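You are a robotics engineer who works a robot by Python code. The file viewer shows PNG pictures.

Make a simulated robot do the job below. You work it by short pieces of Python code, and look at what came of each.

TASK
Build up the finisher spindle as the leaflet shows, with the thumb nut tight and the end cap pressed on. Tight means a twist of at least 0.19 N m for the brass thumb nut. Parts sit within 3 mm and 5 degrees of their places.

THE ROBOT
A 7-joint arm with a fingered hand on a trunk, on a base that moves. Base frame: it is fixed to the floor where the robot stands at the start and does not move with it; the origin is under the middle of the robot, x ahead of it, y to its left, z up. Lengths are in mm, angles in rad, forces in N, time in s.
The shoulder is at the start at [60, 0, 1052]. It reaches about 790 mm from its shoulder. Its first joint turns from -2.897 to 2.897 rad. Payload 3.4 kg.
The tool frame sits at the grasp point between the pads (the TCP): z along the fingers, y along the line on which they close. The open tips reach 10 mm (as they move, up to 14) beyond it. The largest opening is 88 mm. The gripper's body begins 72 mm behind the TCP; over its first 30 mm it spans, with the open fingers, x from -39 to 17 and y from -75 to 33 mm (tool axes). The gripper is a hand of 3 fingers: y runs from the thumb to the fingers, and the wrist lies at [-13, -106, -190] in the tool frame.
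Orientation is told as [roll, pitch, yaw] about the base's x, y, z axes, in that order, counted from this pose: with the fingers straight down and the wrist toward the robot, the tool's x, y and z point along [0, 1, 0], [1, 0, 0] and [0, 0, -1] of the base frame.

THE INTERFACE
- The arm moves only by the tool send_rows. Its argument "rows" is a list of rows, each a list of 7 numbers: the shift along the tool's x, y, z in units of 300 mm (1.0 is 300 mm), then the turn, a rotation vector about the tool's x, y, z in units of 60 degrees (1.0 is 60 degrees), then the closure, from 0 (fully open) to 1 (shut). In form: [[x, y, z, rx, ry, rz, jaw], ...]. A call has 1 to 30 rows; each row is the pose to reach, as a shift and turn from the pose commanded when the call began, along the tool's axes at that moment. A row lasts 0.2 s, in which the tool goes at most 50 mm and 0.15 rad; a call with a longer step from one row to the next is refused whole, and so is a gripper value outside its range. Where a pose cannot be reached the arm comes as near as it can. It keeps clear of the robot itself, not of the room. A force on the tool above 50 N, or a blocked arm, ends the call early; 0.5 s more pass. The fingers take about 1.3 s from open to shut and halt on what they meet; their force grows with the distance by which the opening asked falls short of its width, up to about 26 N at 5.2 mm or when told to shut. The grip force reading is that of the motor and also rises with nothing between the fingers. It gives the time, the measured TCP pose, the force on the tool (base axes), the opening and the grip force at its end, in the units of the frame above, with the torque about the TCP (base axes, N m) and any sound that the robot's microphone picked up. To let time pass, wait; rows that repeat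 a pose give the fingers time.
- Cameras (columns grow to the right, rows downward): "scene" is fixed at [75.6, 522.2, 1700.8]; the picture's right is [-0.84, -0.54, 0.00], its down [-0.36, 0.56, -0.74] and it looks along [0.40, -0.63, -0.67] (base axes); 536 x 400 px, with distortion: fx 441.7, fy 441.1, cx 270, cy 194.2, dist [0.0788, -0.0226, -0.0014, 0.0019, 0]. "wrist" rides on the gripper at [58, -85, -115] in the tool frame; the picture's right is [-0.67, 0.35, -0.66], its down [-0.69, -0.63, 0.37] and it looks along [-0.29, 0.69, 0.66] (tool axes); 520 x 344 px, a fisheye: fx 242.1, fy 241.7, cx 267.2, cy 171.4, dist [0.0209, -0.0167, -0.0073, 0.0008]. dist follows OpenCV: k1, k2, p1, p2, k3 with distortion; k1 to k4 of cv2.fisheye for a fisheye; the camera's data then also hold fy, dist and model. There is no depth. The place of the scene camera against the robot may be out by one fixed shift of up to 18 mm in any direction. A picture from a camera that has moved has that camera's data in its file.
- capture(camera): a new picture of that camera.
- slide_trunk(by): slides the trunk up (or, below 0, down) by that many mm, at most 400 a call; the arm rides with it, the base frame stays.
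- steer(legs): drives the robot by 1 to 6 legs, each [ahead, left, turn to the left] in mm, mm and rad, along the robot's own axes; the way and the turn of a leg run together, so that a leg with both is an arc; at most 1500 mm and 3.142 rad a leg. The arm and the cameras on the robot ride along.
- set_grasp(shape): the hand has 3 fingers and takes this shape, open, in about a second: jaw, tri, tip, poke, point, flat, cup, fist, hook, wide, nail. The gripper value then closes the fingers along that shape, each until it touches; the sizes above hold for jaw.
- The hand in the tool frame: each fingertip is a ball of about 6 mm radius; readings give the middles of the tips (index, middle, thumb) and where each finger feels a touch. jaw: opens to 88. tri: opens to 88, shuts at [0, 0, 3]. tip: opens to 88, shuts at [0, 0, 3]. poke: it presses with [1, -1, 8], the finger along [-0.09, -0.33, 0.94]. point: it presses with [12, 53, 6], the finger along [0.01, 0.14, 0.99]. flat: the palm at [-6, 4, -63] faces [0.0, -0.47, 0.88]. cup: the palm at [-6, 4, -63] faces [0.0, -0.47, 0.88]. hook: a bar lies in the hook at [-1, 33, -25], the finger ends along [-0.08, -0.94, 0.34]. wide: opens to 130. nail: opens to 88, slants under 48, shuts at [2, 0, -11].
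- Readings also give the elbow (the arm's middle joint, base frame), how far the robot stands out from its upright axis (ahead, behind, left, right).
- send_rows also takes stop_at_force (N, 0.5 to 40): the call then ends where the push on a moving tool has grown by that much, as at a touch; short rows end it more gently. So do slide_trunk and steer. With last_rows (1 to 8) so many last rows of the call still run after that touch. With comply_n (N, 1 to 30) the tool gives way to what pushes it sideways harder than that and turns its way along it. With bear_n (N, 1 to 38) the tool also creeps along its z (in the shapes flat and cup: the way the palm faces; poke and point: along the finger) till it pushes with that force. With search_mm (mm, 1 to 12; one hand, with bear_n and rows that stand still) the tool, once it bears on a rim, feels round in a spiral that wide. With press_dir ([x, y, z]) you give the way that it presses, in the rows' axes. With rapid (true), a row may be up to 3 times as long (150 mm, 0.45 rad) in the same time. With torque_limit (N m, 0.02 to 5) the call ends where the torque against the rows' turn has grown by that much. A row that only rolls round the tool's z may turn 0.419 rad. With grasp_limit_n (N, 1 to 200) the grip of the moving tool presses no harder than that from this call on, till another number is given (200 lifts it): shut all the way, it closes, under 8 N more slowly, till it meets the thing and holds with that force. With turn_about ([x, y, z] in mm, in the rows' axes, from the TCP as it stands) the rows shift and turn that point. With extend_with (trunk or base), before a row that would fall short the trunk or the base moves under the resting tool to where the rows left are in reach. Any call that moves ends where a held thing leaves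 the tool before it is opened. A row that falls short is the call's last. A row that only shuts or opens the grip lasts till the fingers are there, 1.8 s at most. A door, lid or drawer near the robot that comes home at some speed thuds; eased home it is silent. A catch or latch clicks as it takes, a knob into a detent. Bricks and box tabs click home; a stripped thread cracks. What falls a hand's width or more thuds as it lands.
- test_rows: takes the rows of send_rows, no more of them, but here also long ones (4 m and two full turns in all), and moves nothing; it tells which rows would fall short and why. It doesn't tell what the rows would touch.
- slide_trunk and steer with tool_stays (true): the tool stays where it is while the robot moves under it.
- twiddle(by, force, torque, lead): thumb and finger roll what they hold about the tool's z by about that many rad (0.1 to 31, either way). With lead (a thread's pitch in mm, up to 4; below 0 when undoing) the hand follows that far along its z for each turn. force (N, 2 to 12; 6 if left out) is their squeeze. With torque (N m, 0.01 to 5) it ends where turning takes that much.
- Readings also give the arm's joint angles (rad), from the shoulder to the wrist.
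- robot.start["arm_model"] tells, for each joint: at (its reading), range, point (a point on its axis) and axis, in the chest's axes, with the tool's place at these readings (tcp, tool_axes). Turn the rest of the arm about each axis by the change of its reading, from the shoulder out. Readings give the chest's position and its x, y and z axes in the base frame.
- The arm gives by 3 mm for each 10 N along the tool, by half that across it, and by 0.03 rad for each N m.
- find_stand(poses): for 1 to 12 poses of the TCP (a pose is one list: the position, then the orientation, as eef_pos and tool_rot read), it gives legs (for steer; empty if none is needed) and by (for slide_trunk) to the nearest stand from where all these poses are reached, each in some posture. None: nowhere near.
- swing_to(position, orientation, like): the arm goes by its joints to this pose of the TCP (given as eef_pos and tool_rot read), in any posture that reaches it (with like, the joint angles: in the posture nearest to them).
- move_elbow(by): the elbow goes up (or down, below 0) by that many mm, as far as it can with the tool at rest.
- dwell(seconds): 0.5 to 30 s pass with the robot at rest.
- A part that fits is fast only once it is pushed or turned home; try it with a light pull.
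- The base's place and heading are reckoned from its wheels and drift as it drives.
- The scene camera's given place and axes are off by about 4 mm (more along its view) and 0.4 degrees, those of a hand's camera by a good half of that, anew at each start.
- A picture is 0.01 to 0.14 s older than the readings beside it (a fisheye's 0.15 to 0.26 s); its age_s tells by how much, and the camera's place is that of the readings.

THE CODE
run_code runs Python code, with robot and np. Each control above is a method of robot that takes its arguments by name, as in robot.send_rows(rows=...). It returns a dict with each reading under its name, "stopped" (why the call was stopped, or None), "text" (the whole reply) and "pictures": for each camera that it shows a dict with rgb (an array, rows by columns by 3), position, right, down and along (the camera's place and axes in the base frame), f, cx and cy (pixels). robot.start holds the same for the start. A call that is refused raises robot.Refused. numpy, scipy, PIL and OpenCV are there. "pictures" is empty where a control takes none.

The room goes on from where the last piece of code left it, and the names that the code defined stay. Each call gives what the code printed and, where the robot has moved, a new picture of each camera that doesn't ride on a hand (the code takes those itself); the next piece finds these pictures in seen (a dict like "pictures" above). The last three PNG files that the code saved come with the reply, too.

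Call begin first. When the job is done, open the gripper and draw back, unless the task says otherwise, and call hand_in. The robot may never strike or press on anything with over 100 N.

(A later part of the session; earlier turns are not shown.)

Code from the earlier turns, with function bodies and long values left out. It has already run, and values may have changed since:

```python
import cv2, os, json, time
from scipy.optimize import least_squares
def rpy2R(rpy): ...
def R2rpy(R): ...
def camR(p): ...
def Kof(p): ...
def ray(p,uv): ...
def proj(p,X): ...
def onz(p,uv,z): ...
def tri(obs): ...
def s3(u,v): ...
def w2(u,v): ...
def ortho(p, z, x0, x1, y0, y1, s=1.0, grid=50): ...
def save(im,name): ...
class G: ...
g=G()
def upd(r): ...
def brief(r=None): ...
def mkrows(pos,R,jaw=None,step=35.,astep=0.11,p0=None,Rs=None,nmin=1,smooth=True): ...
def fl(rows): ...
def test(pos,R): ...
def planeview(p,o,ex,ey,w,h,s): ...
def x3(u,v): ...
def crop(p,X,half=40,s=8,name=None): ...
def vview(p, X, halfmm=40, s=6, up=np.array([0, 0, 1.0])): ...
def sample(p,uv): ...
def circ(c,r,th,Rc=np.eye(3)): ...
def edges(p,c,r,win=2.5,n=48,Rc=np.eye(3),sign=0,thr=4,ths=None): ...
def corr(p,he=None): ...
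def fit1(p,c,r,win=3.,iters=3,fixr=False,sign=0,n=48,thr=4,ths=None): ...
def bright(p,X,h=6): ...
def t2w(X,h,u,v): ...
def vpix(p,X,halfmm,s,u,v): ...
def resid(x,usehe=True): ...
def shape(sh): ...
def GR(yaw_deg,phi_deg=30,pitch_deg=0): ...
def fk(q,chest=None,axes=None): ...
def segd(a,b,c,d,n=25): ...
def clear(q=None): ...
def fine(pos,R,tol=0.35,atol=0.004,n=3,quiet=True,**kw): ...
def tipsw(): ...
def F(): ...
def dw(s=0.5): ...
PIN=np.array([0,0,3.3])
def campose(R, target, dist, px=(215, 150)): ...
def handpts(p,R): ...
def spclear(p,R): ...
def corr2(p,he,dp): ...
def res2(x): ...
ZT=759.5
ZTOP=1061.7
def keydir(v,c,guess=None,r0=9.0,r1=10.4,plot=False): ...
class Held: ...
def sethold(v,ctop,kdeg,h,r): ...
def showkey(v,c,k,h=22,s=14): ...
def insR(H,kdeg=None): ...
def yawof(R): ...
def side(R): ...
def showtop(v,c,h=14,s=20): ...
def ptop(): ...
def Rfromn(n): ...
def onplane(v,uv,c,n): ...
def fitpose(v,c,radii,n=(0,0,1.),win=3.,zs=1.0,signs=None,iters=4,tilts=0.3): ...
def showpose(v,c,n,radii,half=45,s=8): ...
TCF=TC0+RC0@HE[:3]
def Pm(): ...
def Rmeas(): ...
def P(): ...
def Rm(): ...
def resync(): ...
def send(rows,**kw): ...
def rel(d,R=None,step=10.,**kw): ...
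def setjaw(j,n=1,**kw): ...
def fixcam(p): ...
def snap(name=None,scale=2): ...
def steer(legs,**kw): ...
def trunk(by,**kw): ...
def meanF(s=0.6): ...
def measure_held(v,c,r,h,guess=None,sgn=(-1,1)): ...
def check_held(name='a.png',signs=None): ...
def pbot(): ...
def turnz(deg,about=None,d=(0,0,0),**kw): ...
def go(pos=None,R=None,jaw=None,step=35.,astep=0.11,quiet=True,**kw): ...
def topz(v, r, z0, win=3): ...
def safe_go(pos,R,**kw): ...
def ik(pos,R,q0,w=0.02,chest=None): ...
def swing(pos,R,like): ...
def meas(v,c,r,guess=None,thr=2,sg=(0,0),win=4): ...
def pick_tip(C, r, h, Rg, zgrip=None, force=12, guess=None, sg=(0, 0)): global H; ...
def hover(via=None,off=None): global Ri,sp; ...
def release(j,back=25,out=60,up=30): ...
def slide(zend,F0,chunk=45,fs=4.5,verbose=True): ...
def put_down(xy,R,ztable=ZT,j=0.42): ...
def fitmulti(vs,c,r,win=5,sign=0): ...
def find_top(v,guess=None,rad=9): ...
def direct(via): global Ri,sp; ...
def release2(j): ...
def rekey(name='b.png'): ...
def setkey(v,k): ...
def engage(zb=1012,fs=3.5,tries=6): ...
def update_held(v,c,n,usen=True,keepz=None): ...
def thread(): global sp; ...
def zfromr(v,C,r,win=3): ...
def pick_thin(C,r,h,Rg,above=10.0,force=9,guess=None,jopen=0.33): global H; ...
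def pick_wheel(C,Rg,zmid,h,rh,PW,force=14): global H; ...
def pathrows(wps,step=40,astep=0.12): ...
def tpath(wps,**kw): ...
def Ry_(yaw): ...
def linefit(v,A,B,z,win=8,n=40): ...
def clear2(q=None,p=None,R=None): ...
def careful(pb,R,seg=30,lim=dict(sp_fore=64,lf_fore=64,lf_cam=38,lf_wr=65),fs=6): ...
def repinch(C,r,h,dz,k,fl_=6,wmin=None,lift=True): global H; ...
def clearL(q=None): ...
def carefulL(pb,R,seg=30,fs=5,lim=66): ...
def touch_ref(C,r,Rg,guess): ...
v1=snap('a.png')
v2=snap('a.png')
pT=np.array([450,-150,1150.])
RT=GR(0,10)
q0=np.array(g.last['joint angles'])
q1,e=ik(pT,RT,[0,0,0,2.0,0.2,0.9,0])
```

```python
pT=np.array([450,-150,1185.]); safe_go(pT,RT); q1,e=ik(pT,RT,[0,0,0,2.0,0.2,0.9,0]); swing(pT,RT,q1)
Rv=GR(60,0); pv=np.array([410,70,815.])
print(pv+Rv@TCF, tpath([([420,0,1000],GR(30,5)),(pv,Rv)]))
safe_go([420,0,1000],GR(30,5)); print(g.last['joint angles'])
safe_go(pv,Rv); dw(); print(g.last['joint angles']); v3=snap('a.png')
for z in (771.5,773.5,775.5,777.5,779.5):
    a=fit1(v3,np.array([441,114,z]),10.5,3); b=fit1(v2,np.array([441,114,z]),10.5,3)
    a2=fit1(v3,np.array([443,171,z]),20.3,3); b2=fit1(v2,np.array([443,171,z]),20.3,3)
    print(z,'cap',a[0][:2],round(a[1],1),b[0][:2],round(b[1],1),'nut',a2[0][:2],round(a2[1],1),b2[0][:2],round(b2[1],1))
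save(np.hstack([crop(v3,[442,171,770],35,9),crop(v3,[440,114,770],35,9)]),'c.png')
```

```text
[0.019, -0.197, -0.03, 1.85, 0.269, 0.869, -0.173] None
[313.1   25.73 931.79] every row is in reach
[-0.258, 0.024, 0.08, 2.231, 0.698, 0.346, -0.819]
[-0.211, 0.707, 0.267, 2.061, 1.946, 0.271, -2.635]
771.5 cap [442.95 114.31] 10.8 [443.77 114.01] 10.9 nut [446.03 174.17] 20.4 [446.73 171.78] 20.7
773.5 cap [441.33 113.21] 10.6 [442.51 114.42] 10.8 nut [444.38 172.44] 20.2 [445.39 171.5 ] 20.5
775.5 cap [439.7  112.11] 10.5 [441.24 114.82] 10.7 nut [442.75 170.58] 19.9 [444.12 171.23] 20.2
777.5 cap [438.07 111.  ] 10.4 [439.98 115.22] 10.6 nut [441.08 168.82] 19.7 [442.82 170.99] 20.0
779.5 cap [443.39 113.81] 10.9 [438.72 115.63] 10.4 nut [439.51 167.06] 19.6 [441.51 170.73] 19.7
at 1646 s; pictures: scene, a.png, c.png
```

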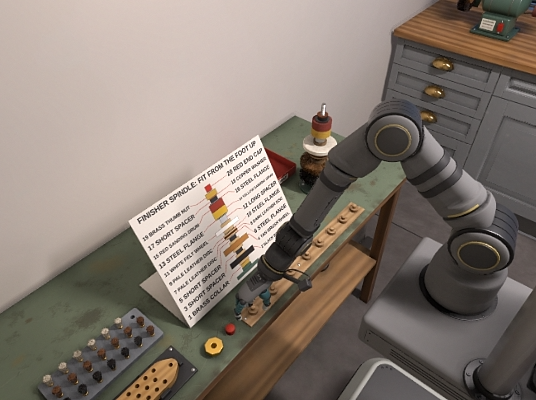

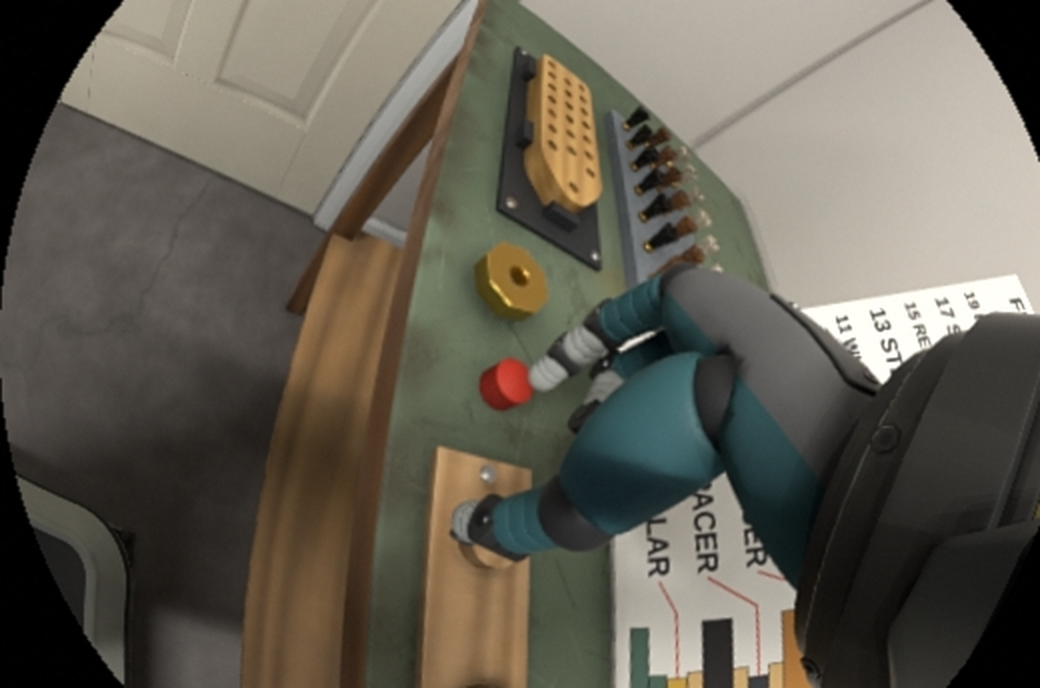

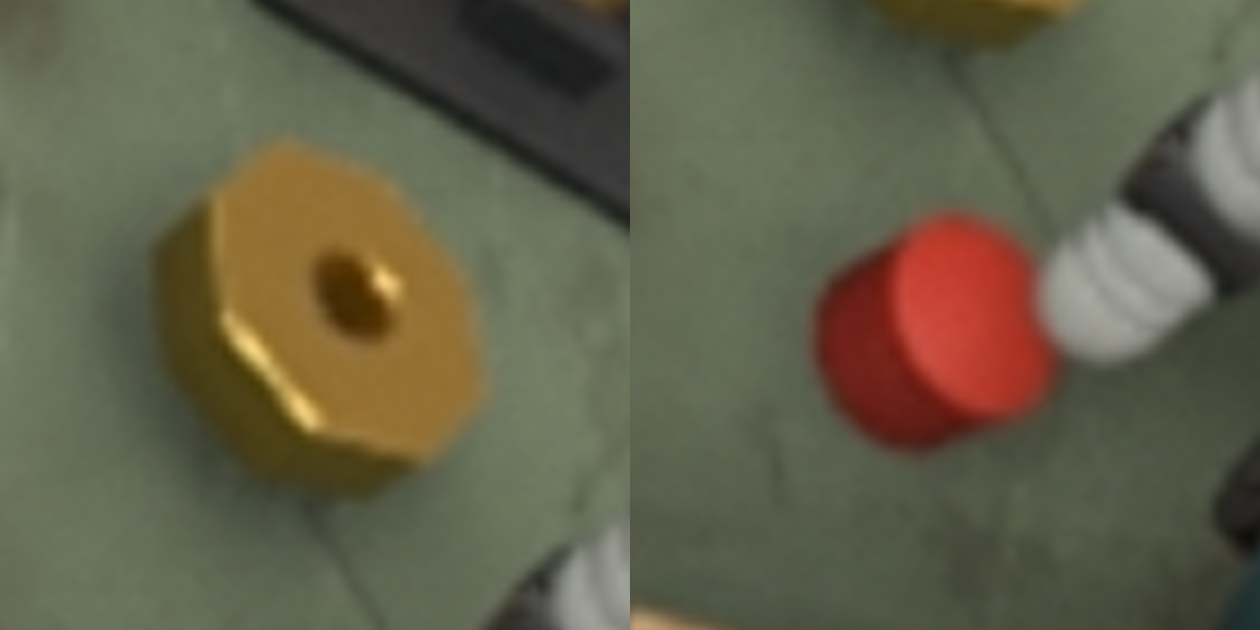

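```python
def croppx(v,c,half,sc,px):
    u=np.round(proj(v,np.array(c,float))); return u-half+(np.array(px)+0.5)/sc-0.5
def height(v,ut,ub):
    B=onz(v,ub,ZT); zs=np.arange(765,790,0.1); e=[np.linalg.norm(proj(v,np.r_[B[:2],z])-ut) for z in zs]; return zs[np.argmin(e)]-ZT,min(e)
print('nut',height(v3,croppx(v3,[442,171,770],35,9,(215,200)),croppx(v3,[442,171,770],35,9,(153,252))),height(v3,croppx(v3,[442,171,770],35,9,(428,460)),croppx(v3,[442,171,770],35,9,(365,497))))
print('cap',height(v3,croppx(v3,[440,114,770],35,9,(905-630,345)),croppx(v3,[440,114,770],35,9,(825-630,385))))
Rg=GR(7,0); setjaw(0.3,1)
print(tpath([([444,171,815],Rg),([444,171,770],Rg)]))
safe_go([430,130,830],GR(30,0)); safe_go([443,170,805],Rg); dw(); print(g.last['joint angles']); v=snap('a.png')
o=fit1(v,np.array([444,171,775.]),20.2,3); print(o[0],o[1]); ob=fit1(v,o[0],6.1,2); print(ob[0],ob[1],ob[3])
save(ortho(v,775,414,474,141,201,10,10),'b.png')
```

```text
nut (np.float64(12.400000000001569), np.float64(0.05100365579216354)) (np.float64(11.300000000001319), np.float64(0.24547956380900576))
cap (np.float64(13.700000000001864), np.float64(0.05256165508563361))
every row is in reach
[-1.34, 0.991, -0.567, 1.689, 2.88, -0.117, -1.972]
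[443.38 169.89 775.  ] 20.157188902280204
[443.22 169.65 775.  ] 6.278393911417589 1.0
at 1650 s; pictures: scene, a.png, b.png
```

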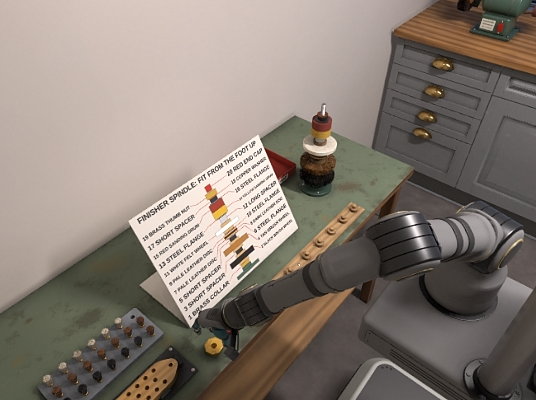

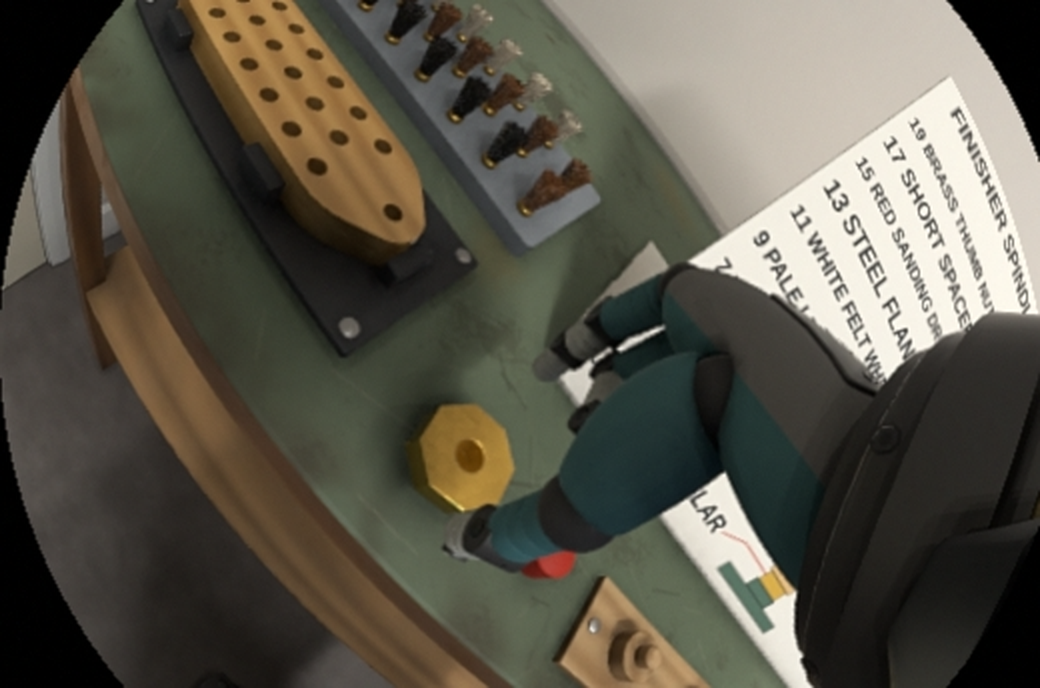

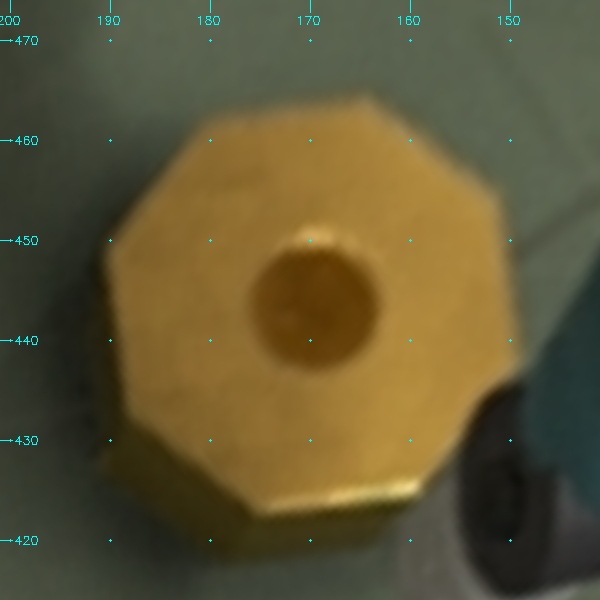

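```python
ob=fit1(v,np.array([444.4,170,773.]),6.3,2); C=ob[0]; print(C,ob[1])
r=safe_go(C+[0,0,5]-Rg@PIN,Rg,step=6,stop_at_force=3); assert not r['stopped']
r=rel([0,0,-15],step=1.2,stop_at_force=2.5); zt=(P()+Rm()@PIN)[2]; print('touch',zt,meanF(),g.last.get('touch')); rel([0,0,1.0]); dw()
v=snap(); ob=fit1(v,C,6.3,2.5); o=fit1(v,ob[0],20.3,2); d=ob[0]-(P()+Rm()@PIN); print(ob[0],ob[1],o[0],o[1],'off',d); d[2]=0
if np.linalg.norm(d)>0.6: rel(d)
setjaw(1.0,2,grasp_limit_n=12); r_=dw(); brief(); print(r_['fingertips'],r_.get('touch'),r_['joint angles'])
v=snap('a.png'); ob=fit1(v,ob[0],6.3,2.5); o=fit1(v,ob[0],20.3,2); print(ob[0],ob[1],o[0],o[1]); C=ob[0]
H=sethold(v,C,7,13.5,20.3); save(ortho(v,773,C[0]-30,C[0]+30,C[1]-30,C[1]+30,10,10),'b.png')
```

```text
[444.49 168.94 773.  ] 6.361008661935353
  [stop] [446.1, 168.8, 770.9] [-0.9, 0.0, 2.1] stopped in row 13: the force on the tool changed by as much as was asked; t
touch 767.6000014493599 [ 0.1 -0.4  0.7] [[3.0, 35.3, 10.0], None, None]
[445.75 168.39 773.  ] 6.386934794889304 [445.88 169.98 773.  ] 19.99052466535515 off [ 0.82 -0.52  4.67]
t 1659.6 pos [445.9, 169.6, 770.4] rot [-0.003, 0.0, 0.124] F [0.1, 0.1, -0.3] T [0.03, 0.01, -0.01] w 33.1 gf 12.1 stop None
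[[0.6, 18.6, 2.7], [-7.0, -3.0, -47.0], [0.1, -26.9, 2.5]] [[0.7, 15.0, 3.2], None, [-0.2, -23.1, 3.3]] [-1.302, 1.091, -0.531, 1.635, 2.578, -0.08, -1.644]
[445.56 168.46 773.  ] 6.386163246373053 [446.41 170.21 773.  ] 19.637996507502113
held top [-0.09 -0.17 -1.58] up [-0.  0. -1.] key [-0.  1.  0.]
at 1660 s; pictures: scene, a.png, b.png
```

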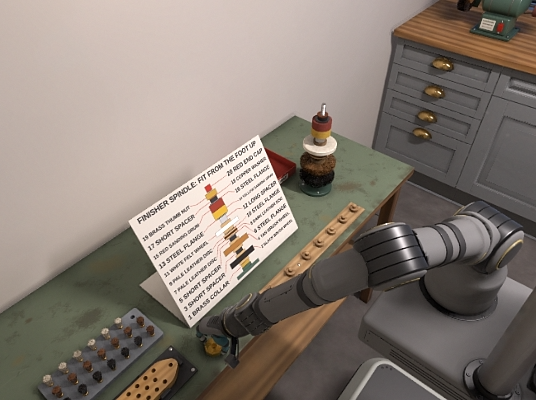

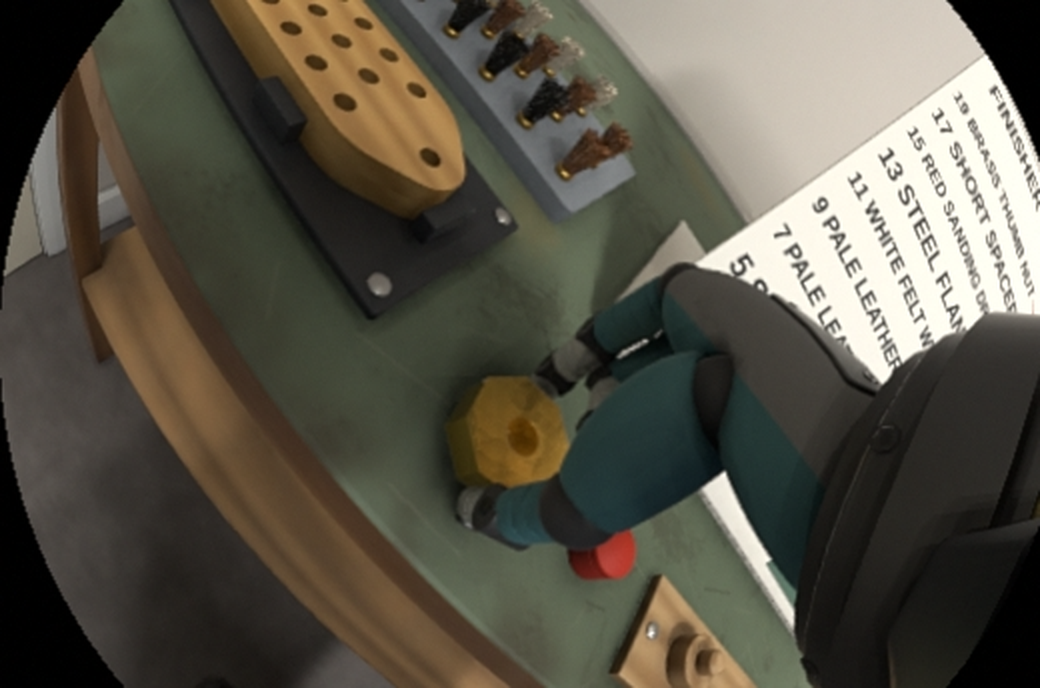

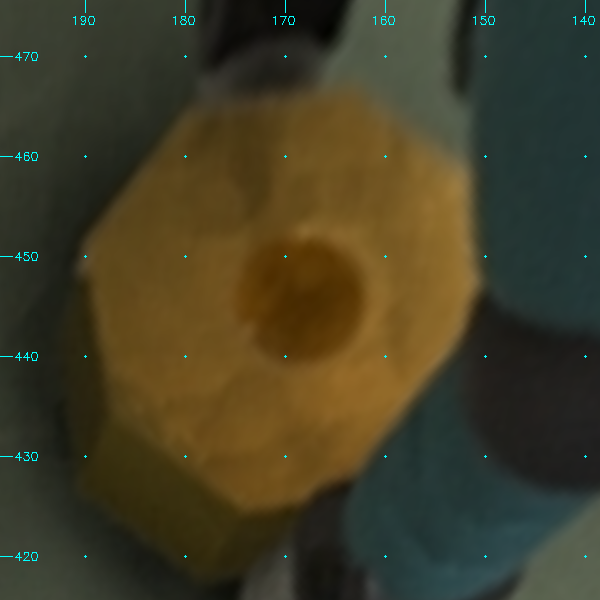

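```python
ob=fit1(v,np.array([443.2,169.8,776.2]),6.2,2.0); C=ob[0]; print(C,ob[1]); H=sethold(v,C,7,15,20.3)
rel([0,0,30],step=6); dw(); print(g.last['width'],g.last.get('touch'))
SPg=np.array([546.,-449.])
for yw in (7,-20,-45):
    print(yw,tpath([([430,60,950],GR(7,0)),([450,-150,1120],GR(0,0)),([546,-449,1100],GR(yw,0)),([546,-449,1040],GR(yw,0))]))
```

```text
[442.97 169.88 776.2 ] 6.205102552215758
held top [ 1.63 -2.56 -4.79] up [-0.  0. -1.] key [-0.  1.  0.]
33.1 [[1.2, 15.4, 3.2], None, [0.9, -23.2, 3.1]]
7 would fall short: row 18, 19, 20, 21, 22 (row 18: joint 2, 7 at its end (1 is at the shoulder); short by 22.0 mm and 0.017 rad; another posture of the arm reaches the last pose; with extend_with the robot looks for a place from which the rows are in reach)
-20 every row is in reach
-45 every row is in reach
at 1662 s; pictures: scene
```

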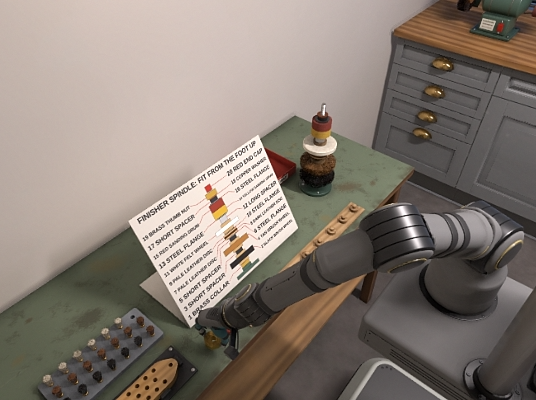

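```python
safe_go([430,60,950],GR(7,0),step=25); print(g.last['joint angles'])
safe_go([450,-150,1150],GR(0,0),step=30); print(g.last['joint angles'])
steer([[15,-135,0]]); dw(); print(P(),g.last['width'],g.last.get('touch'))
for yw in (10,-20):
    print(yw,tpath([([546,-449,1100],GR(yw,0)),([546,-449,1040],GR(yw,0)),([546,-449,1040],GR(-110,0))]))
q0=np.array(g.last['joint angles']); pT=P(); RT=Rm()
q1,e=ik(pT,RT,[0,0,0,2.0,0.2,0.9,0]); print(q0,q1,e)
for u in np.linspace(0,1,7):
    pts,Rr=fk(q0+(q1-q0)*u); print('  ',pts[3].round(),pts[5].round(),pts[-1].round(),np.degrees(np.arccos((Rr@H.up)[2])).round())
```

```text
[-1.056, 0.278, -0.403, 2.133, 2.307, -0.257, -1.873]
[-1.227, -0.415, -0.934, 1.962, 2.557, -0.833, -2.712]
base [-7.0, -292.0, -0.065] None
[ 454.5 -286.2 1149. ] 32.2 [[0.9, 15.9, 2.1], None, [1.3, -22.2, 2.4]]
10 would fall short: row 5 (row 5: joint 2, 7 at its end (1 is at the shoulder); short by 6.0 mm and 0.0 rad; another posture of the arm reaches the last pose; with extend_with the robot looks for a place from which the rows are in reach)
-20 every row is in reach
[-1.22 -0.41 -0.93  1.96  2.56 -0.83 -2.71] [-0.03 -0.21  0.01  1.97  0.02  0.74 -0.02] 0.002904774689595384
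   [  49. -383. 1346.] [ 349. -298. 1338.] [ 456. -286. 1149.] 0.0
   [  35. -368. 1350.] [ 340. -299. 1349.] [ 513. -318. 1218.] 24.0
   [  27. -351. 1354.] [ 335. -298. 1355.] [ 540. -305. 1283.] 42.0
   [  23. -334. 1356.] [ 333. -296. 1356.] [ 542. -262. 1305.] 47.0
   [  24. -318. 1359.] [ 336. -295. 1354.] [ 526. -228. 1272.] 39.0
   [  29. -304. 1360.] [ 341. -295. 1347.] [ 496. -234. 1208.] 21.0
   [  37. -292. 1361.] [ 348. -299. 1339.] [ 455. -286. 1149.] 0.0
at 1669 s; pictures: scene
```

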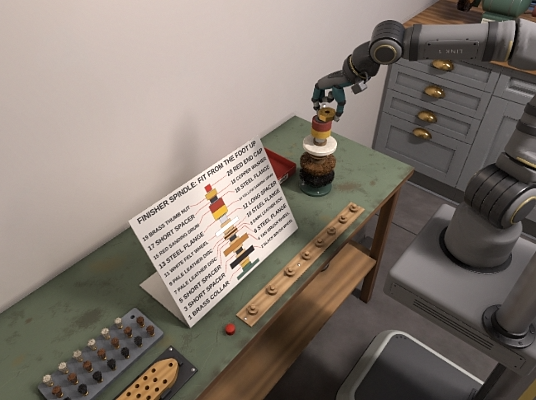

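```python
Ri=GR(-30,0); SP=np.array([546.,-449.])
safe_go(np.r_[SP,ZTOP+H.h+14]-side(Ri)*42-Ri@H.top+[0,0,15],Ri,step=25); safe_go(P()-[0,0,15],Ri); dw(); print(g.last['joint angles'])
v=snap('a.png'); sp=find_top(v,rad=12); c0=ptop(); ob=fit1(v,c0,6.2,2.0); print('nut hole',ob[0]-c0,ob[1],ob[3])
save(np.hstack([cv2.resize(showtop(v,np.r_[sp,ZTOP]),(600,600)),ortho(v,c0[2],c0[0]-30,c0[0]+30,c0[1]-30,c0[1]+30,10,10)[:600,:600]]),'b.png')
```

```text
[-1.848, -0.55, -1.869, 1.656, 2.182, -0.806, -2.41]
spindle [ 547.2  -447.92 1061.7 ] 0.9 score 1.26
nut hole [0.65 1.17 0.  ] 6.200350871150694 0.9583333333333334
at 1672 s; pictures: scene, a.png, b.png
```

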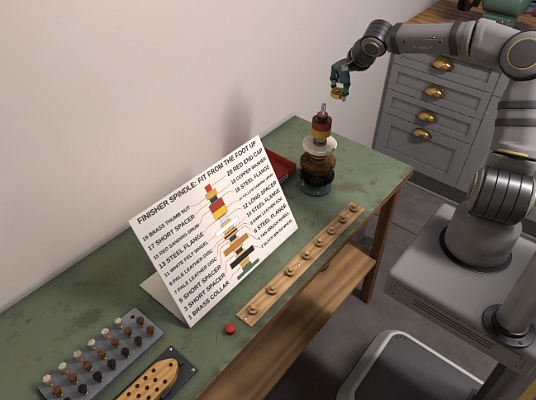

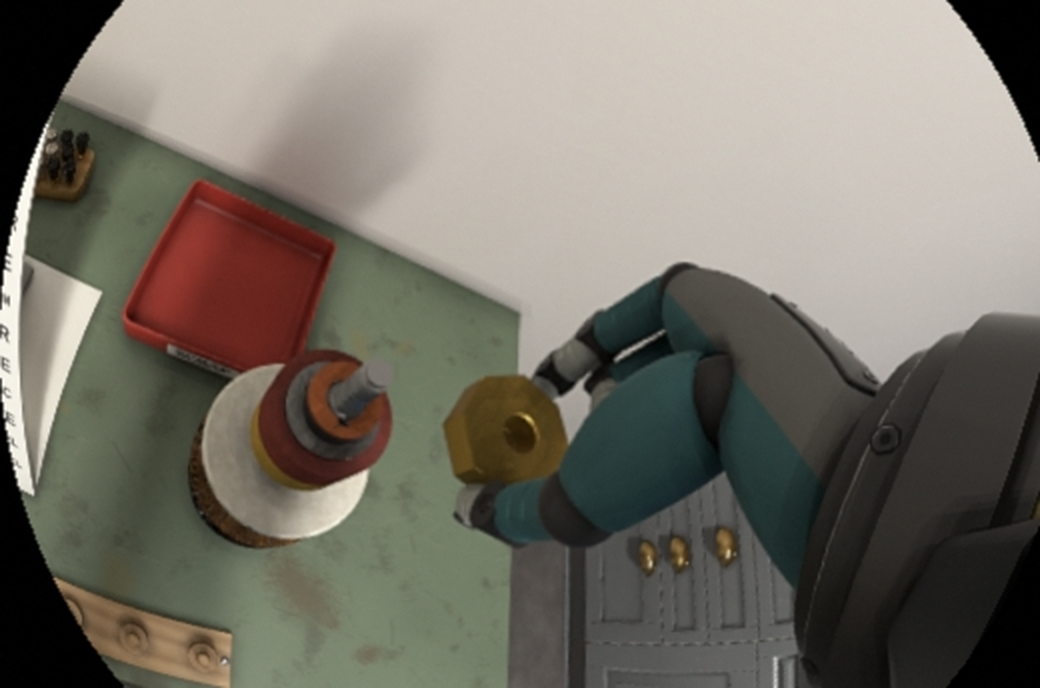

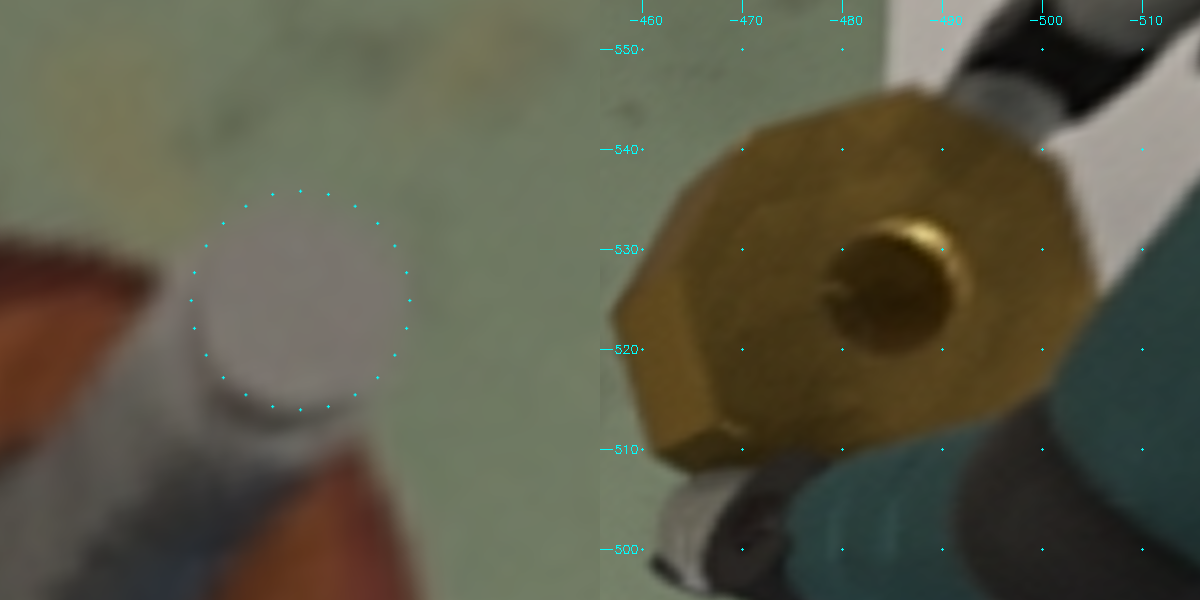

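```python
def nutedges(c,n,psi,A=20.0,h=15.):
    n=n/np.linalg.norm(n); e1=np.array([np.cos(psi),np.sin(psi),0]); e1-=n*(e1@n); e1/=np.linalg.norm(e1); e2=np.cross(n,e1)
    Rc=A/np.cos(np.pi/8); T=np.array([c+Rc*(np.cos(a)*e1+np.sin(a)*e2) for a in np.pi/8+np.arange(8)*np.pi/4]); B=T-n*h
    return T,B,e1,e2
def shownut(v,c,n,psi,A=20.,h=15.,half=42,sc=11,gain=2.0,draw=True):
    u0=np.round(proj(v,c)).astype(int)-[4,0]; im=v['rgb'][u0[1]-half:u0[1]+half,u0[0]-half:u0[0]+half].astype(np.float32)
    im=np.clip(cv2.resize(im,None,fx=sc,fy=sc,interpolation=cv2.INTER_CUBIC)*gain,0,255).astype(np.uint8).copy()
    T,B,e1,e2=nutedges(c,n,psi,A,h)
    f=lambda X:tuple(np.round((proj(v,X)-u0+half+0.5)*sc-0.5).astype(int))
    if draw:
        for X in T: cv2.circle(im,f(X),3,(0,255,255),-1)
        for X in B: cv2.circle(im,f(X),3,(255,0,255),-1)
        for a in np.linspace(0,6.28,24): cv2.circle(im,f(c+6.2*(np.cos(a)*e1+np.sin(a)*e2)),1,(0,255,255),-1)
    return im,u0
im,u0=shownut(v,ob[0],np.array([0,0,1.]),np.radians(-30)); save(im,'a.png'); print(u0)
```

```text
[256 217]
at 1672 s; pictures: a.png
```

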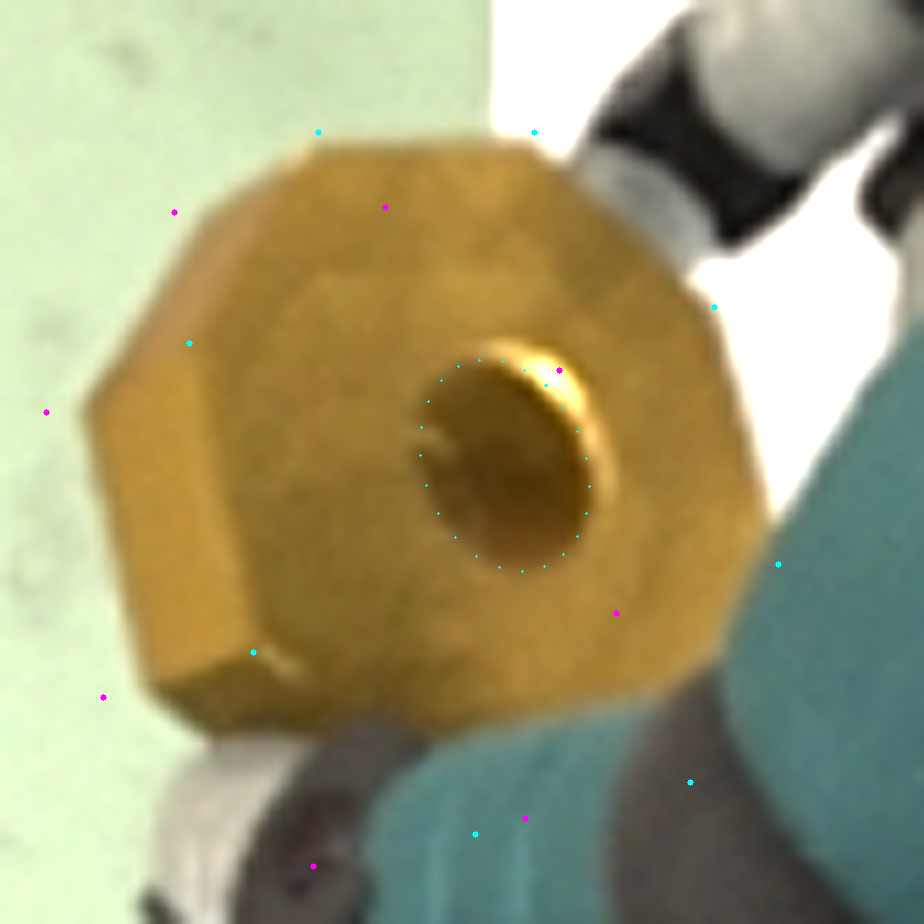

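```python
def px2u(px,u0,half=42,sc=11): return u0-half+(np.array(px,float)+0.5)/sc-0.5
top=[px2u(p,u0) for p in [(318,142),(528,142),(716,312),(192,345),(255,650)]]; bot=[px2u(p,u0) for p in [(203,218),(85,410),(147,685)]]
c0=ob[0].copy(); T,B,_,_=nutedges(c0,np.array([0,0,1.]),np.radians(-30),h=12)
it=[int(np.argmin(np.linalg.norm(proj(v,T)-u,axis=1))) for u in top]; ib=[int(np.argmin(np.linalg.norm(proj(v,B)-u,axis=1))) for u in bot]; print(it,ib)
hc=px2u((513,458),u0)
def fitnut(A):
    def res(p):
        n=np.array([p[3],p[4],1.]); T,B,_,_=nutedges(p[:3],n,p[5],A,p[6])
        return np.r_[(proj(v,T[it])-top).ravel(),(proj(v,B[ib])-bot).ravel(),proj(v,p[:3])-hc]
    s_=least_squares(res,np.r_[c0,0,0,np.radians(-30),12]); p=s_.x
    print(A,'tool',v['R'].T@(p[:3]-v['tcp']),'tilt',np.degrees(p[3:5]),'psi',np.degrees(p[5]).round(1),'h',p[6].round(1),'rms',np.sqrt(np.mean(s_.fun**2)).round(2)); return p
for A in (19,19.5,20): p=fitnut(A)
print(g.last['fingertips'],g.last.get('touch'),meanF())
```

```text
[1, 0, 7, 2, 3] [1, 2, 3]
19 tool [ 4.56 -4.8  -8.03] tilt [2.09 2.16] psi -30.3 h 11.5 rms 0.29
19.5 tool [ 3.06 -2.64 -5.17] tilt [2.09 2.16] psi -30.3 h 11.8 rms 0.29
20 tool [ 1.55 -0.48 -2.31] tilt [2.09 2.16] psi -30.3 h 12.1 rms 0.29
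[[0.7, 18.8, 2.8], [-6.4, -1.9, -49.2], [0.9, -27.0, 3.2]] [[0.2, 16.4, 3.0], None, [0.8, -22.8, 2.3]] [ 0.6 -0.3 -1.4]
at 1673 s; pictures: scene
```

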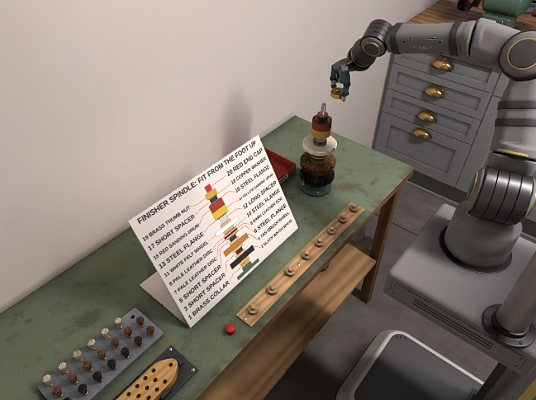

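```python
p=fitnut(19.5); n=np.array([p[3]*0.8,p[4]*0.8,1.]); n/=np.linalg.norm(n)
H.top=v['R'].T@(p[:3]-v['tcp']); H.up=v['R'].T@n; H.h=12.5
Ri=insR(H,-30); SP=sp.copy()
safe_go(np.r_[sp,ZTOP+H.h+12]-Ri@H.top,Ri,step=12); go(np.r_[sp,ZTOP+H.h+3]-Ri@H.top,Ri,step=4,stop_at_force=3); F0=meanF(1.0); print(F0)
r=rel([0,0,-14],step=0.7,stop_at_force=2.0); f=meanF(1.0); print(f-F0,'nut bottom',pbot(),g.last.get('touch'))
v=snap('b.png'); im,u0=shownut(v,ptop(),Rm()@H.up,np.radians(-30),19.5,12); save(im,'a.png')
```

```text
19.5 tool [ 3.06 -2.64 -5.17] tilt [2.09 2.16] psi -30.3 h 11.8 rms 0.29
[ 0.1 -0.3 -1.8]
[ 0.7 -1.   1.7] nut bottom [ 547.09 -448.25 1050.92] [[1.2, 16.2, 2.6], None, [0.6, -22.7, 2.7]]
at 1682 s; pictures: scene, b.png, a.png
```

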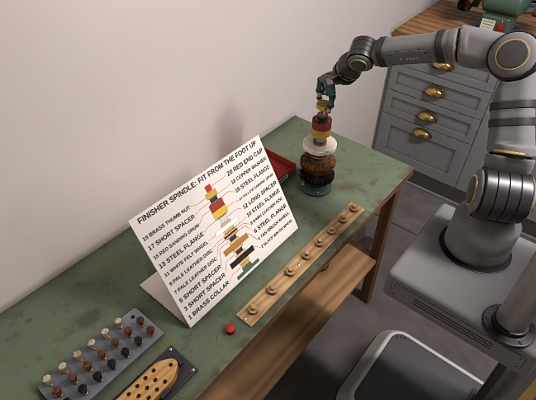

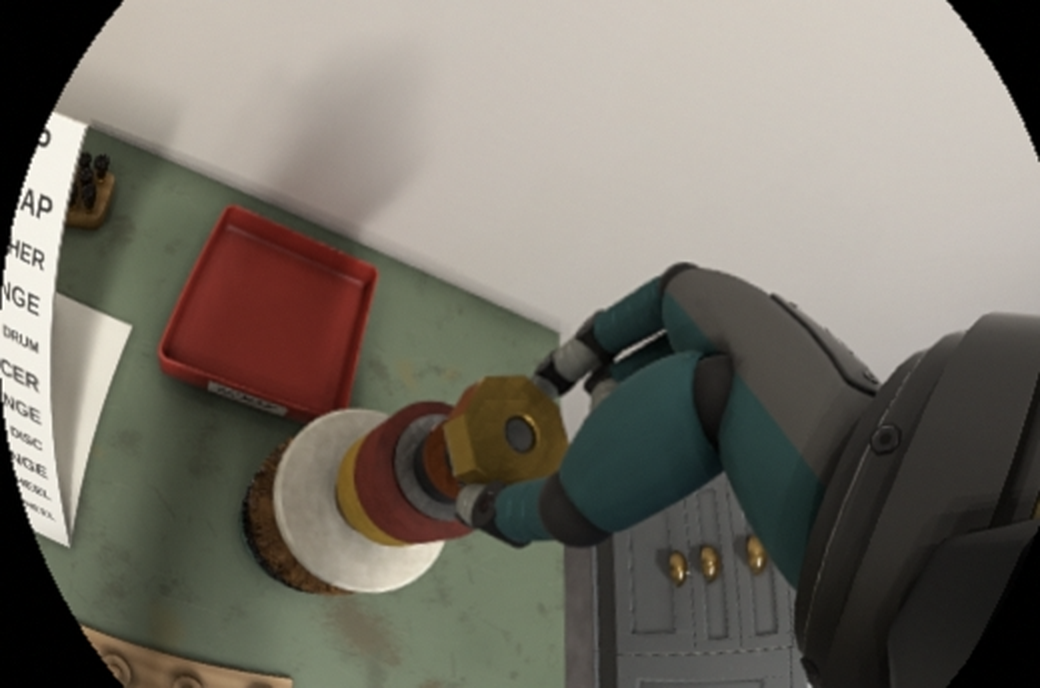

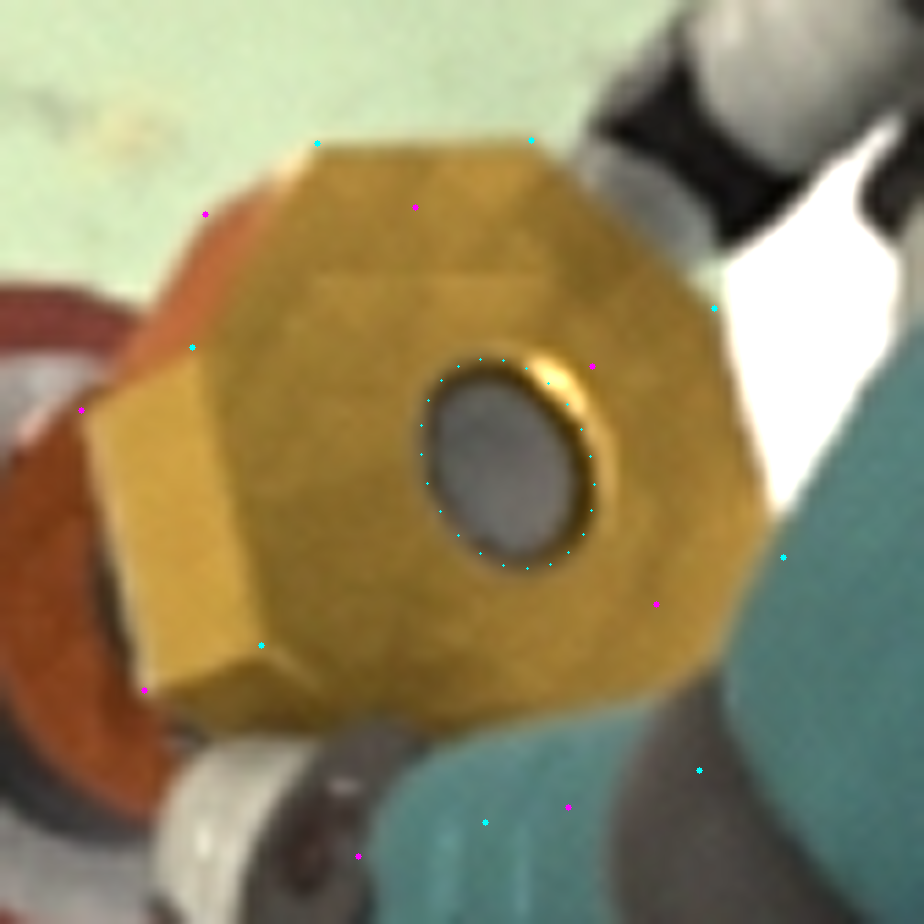

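```python
rel([0.2,-0.3,0])
r=rel([0,0,-10],step=0.7,stop_at_force=2.5); f=meanF(1.0); print(f-F0,'nut bottom',pbot(),g.last.get('touch'),g.last['text'].split('\n')[0])
v=snap('b.png'); im,u0=shownut(v,ptop(),Rm()@H.up,np.radians(-30),19.5,12); save(im,'a.png')
```

```text
[stop] [548.0, -452.6, 1048.3] [-0.2, 0.4, -2.2] stopped in row 14: the force on the tool changed by as much as was asked; t
[-0.5  0.7 -1.1] nut bottom [ 547.33 -448.54 1041.07] [[-1.3, 16.5, 3.4], None, [0.9, -23.0, 1.9]] time: 1686.3
at 1686 s; pictures: scene, b.png, a.png
```

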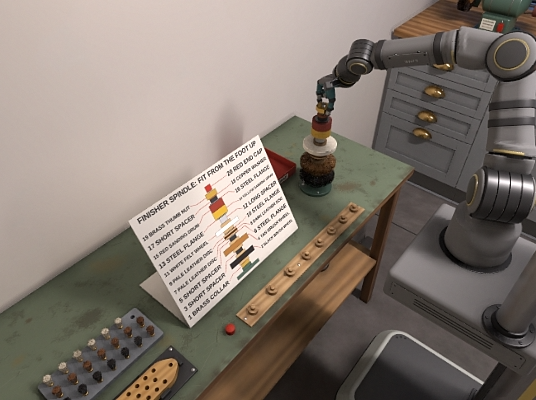

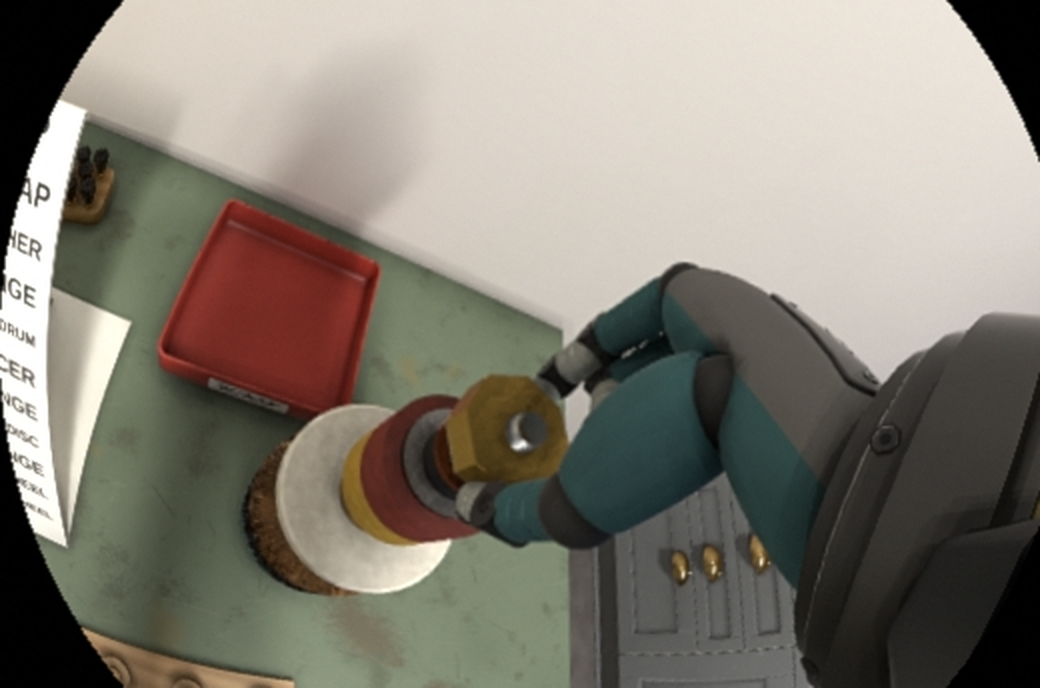

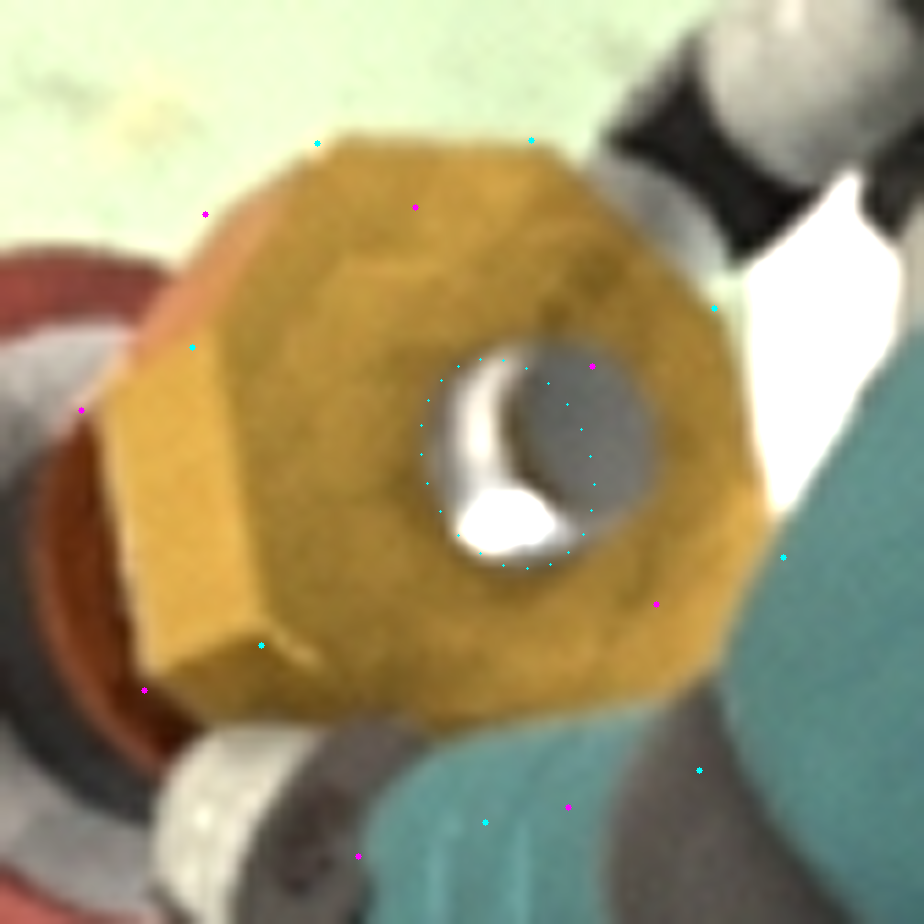

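```python
for dz in (-1,-1,-1,1,1,1,1):
    r=rel([0,0,dz],step=0.5,stop_at_force=4); f=meanF(0.8); print(dz,round(pbot()[2],1),f,g.last['torque'],g.last['width'],g.last.get('touch'))
    if f[2]>3.5 and dz<0: break
v=snap('b.png'); im,u0=shownut(v,ptop(),Rm()@H.up,np.radians(-30),19.5,12); save(im,'a.png')
```

```text
-1 1040.2 [ 1.1  0.4 -0.7] [0.02, -0.04, -0.05] 30.8 [[-1.3, 15.5, 3.0], None, [0.8, -23.3, 1.4]]
-1 1039.6 [1.3 0.7 2.1] [0.01, 0.0, -0.06] 30.8 [[-1.4, 15.9, 3.1], None, [0.3, -23.4, 1.7]]
-1 1039.1 [ 1.9 -1.1  5. ] [-0.01, 0.01, -0.07] 30.8 [[-0.8, 15.8, 2.4], None, [-0.2, -23.0, 2.0]]
at 1691 s; pictures: scene, b.png, a.png
```

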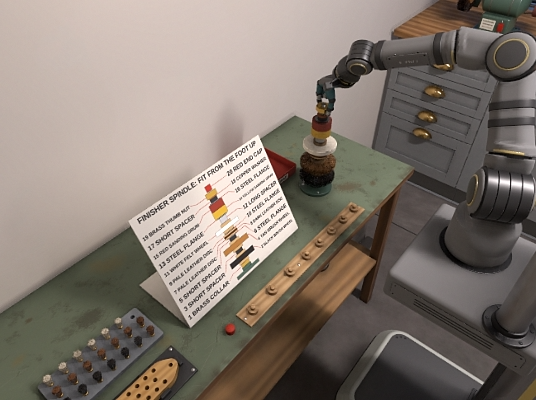

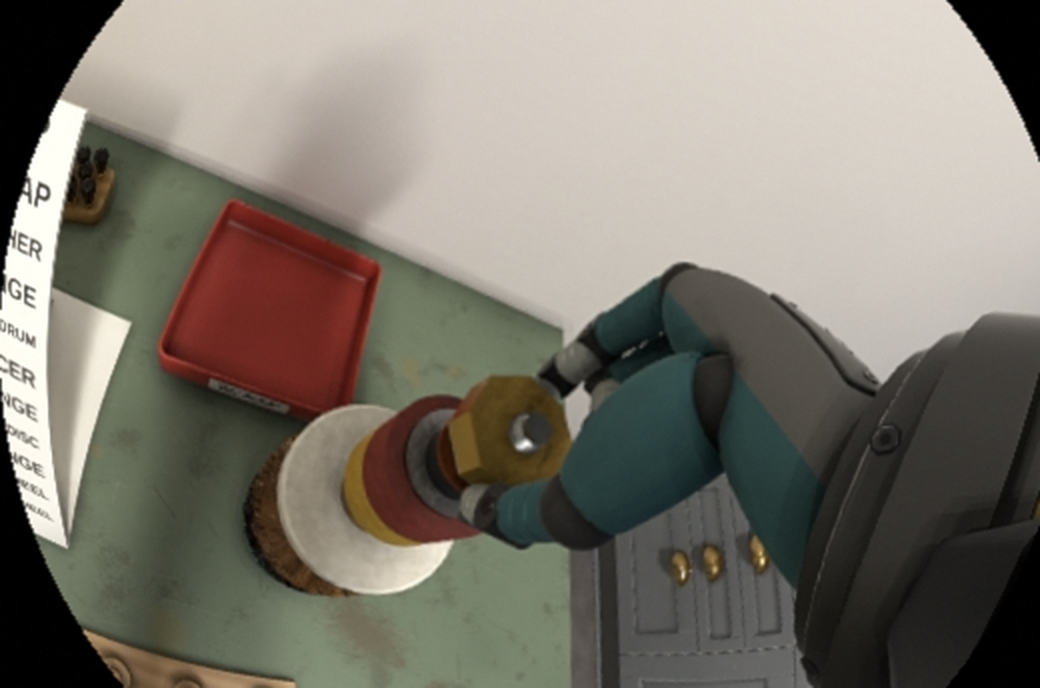

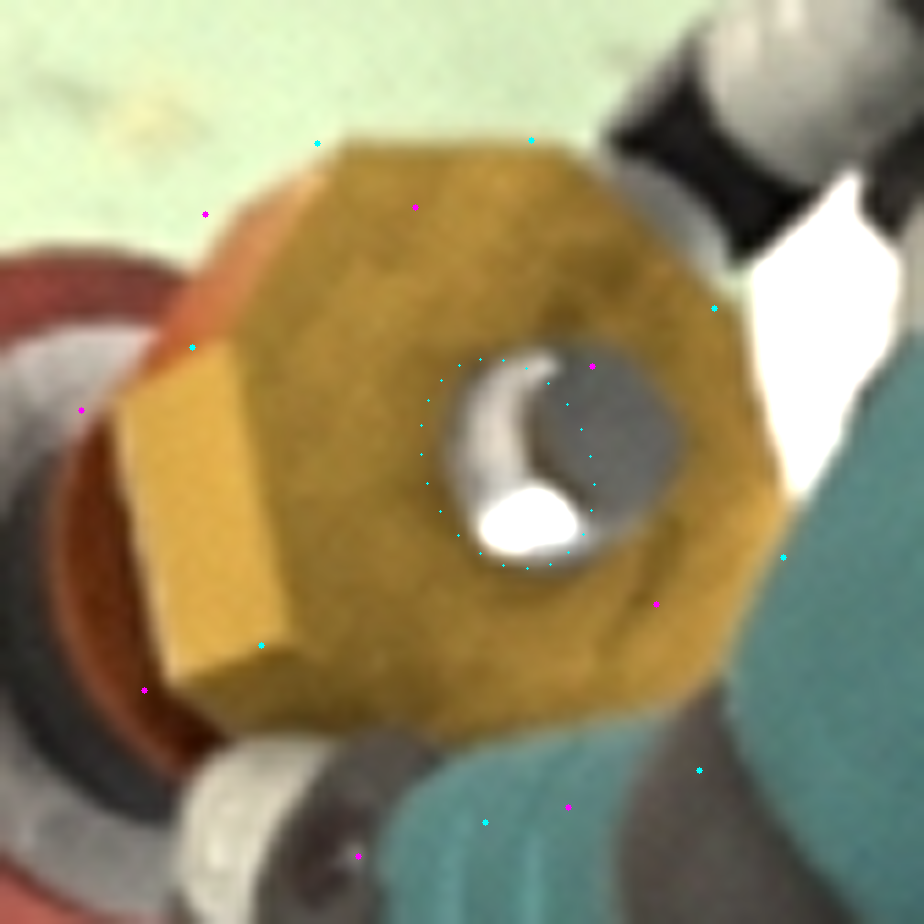

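```python
rel([0,0,1.6],step=0.8); print(meanF()); setjaw(0.3,2); print(g.last['width'],g.last.get('touch'),meanF())
vv=snap('c.png')
rel([0,0,35],step=10)
safe_go([470,-500,1060],GR(-25,10)); safe_go([450,-500,965],GR(-20,25)); dw(); v=snap('b.png'); save(crop(v,np.r_[SP,1040],40,10),'a.png'); print(v['position'],g.last['joint angles'])
```

```text
[1.8 0.  1.3]
61.4 None [-0.4 -0.6 -0.7]
[ 369.73 -464.34 1097.3 ] [-1.332, -1.079, -1.716, 2.005, 2.173, -0.504, -2.759]
at 1698 s; pictures: scene, c.png, b.png, a.png
```

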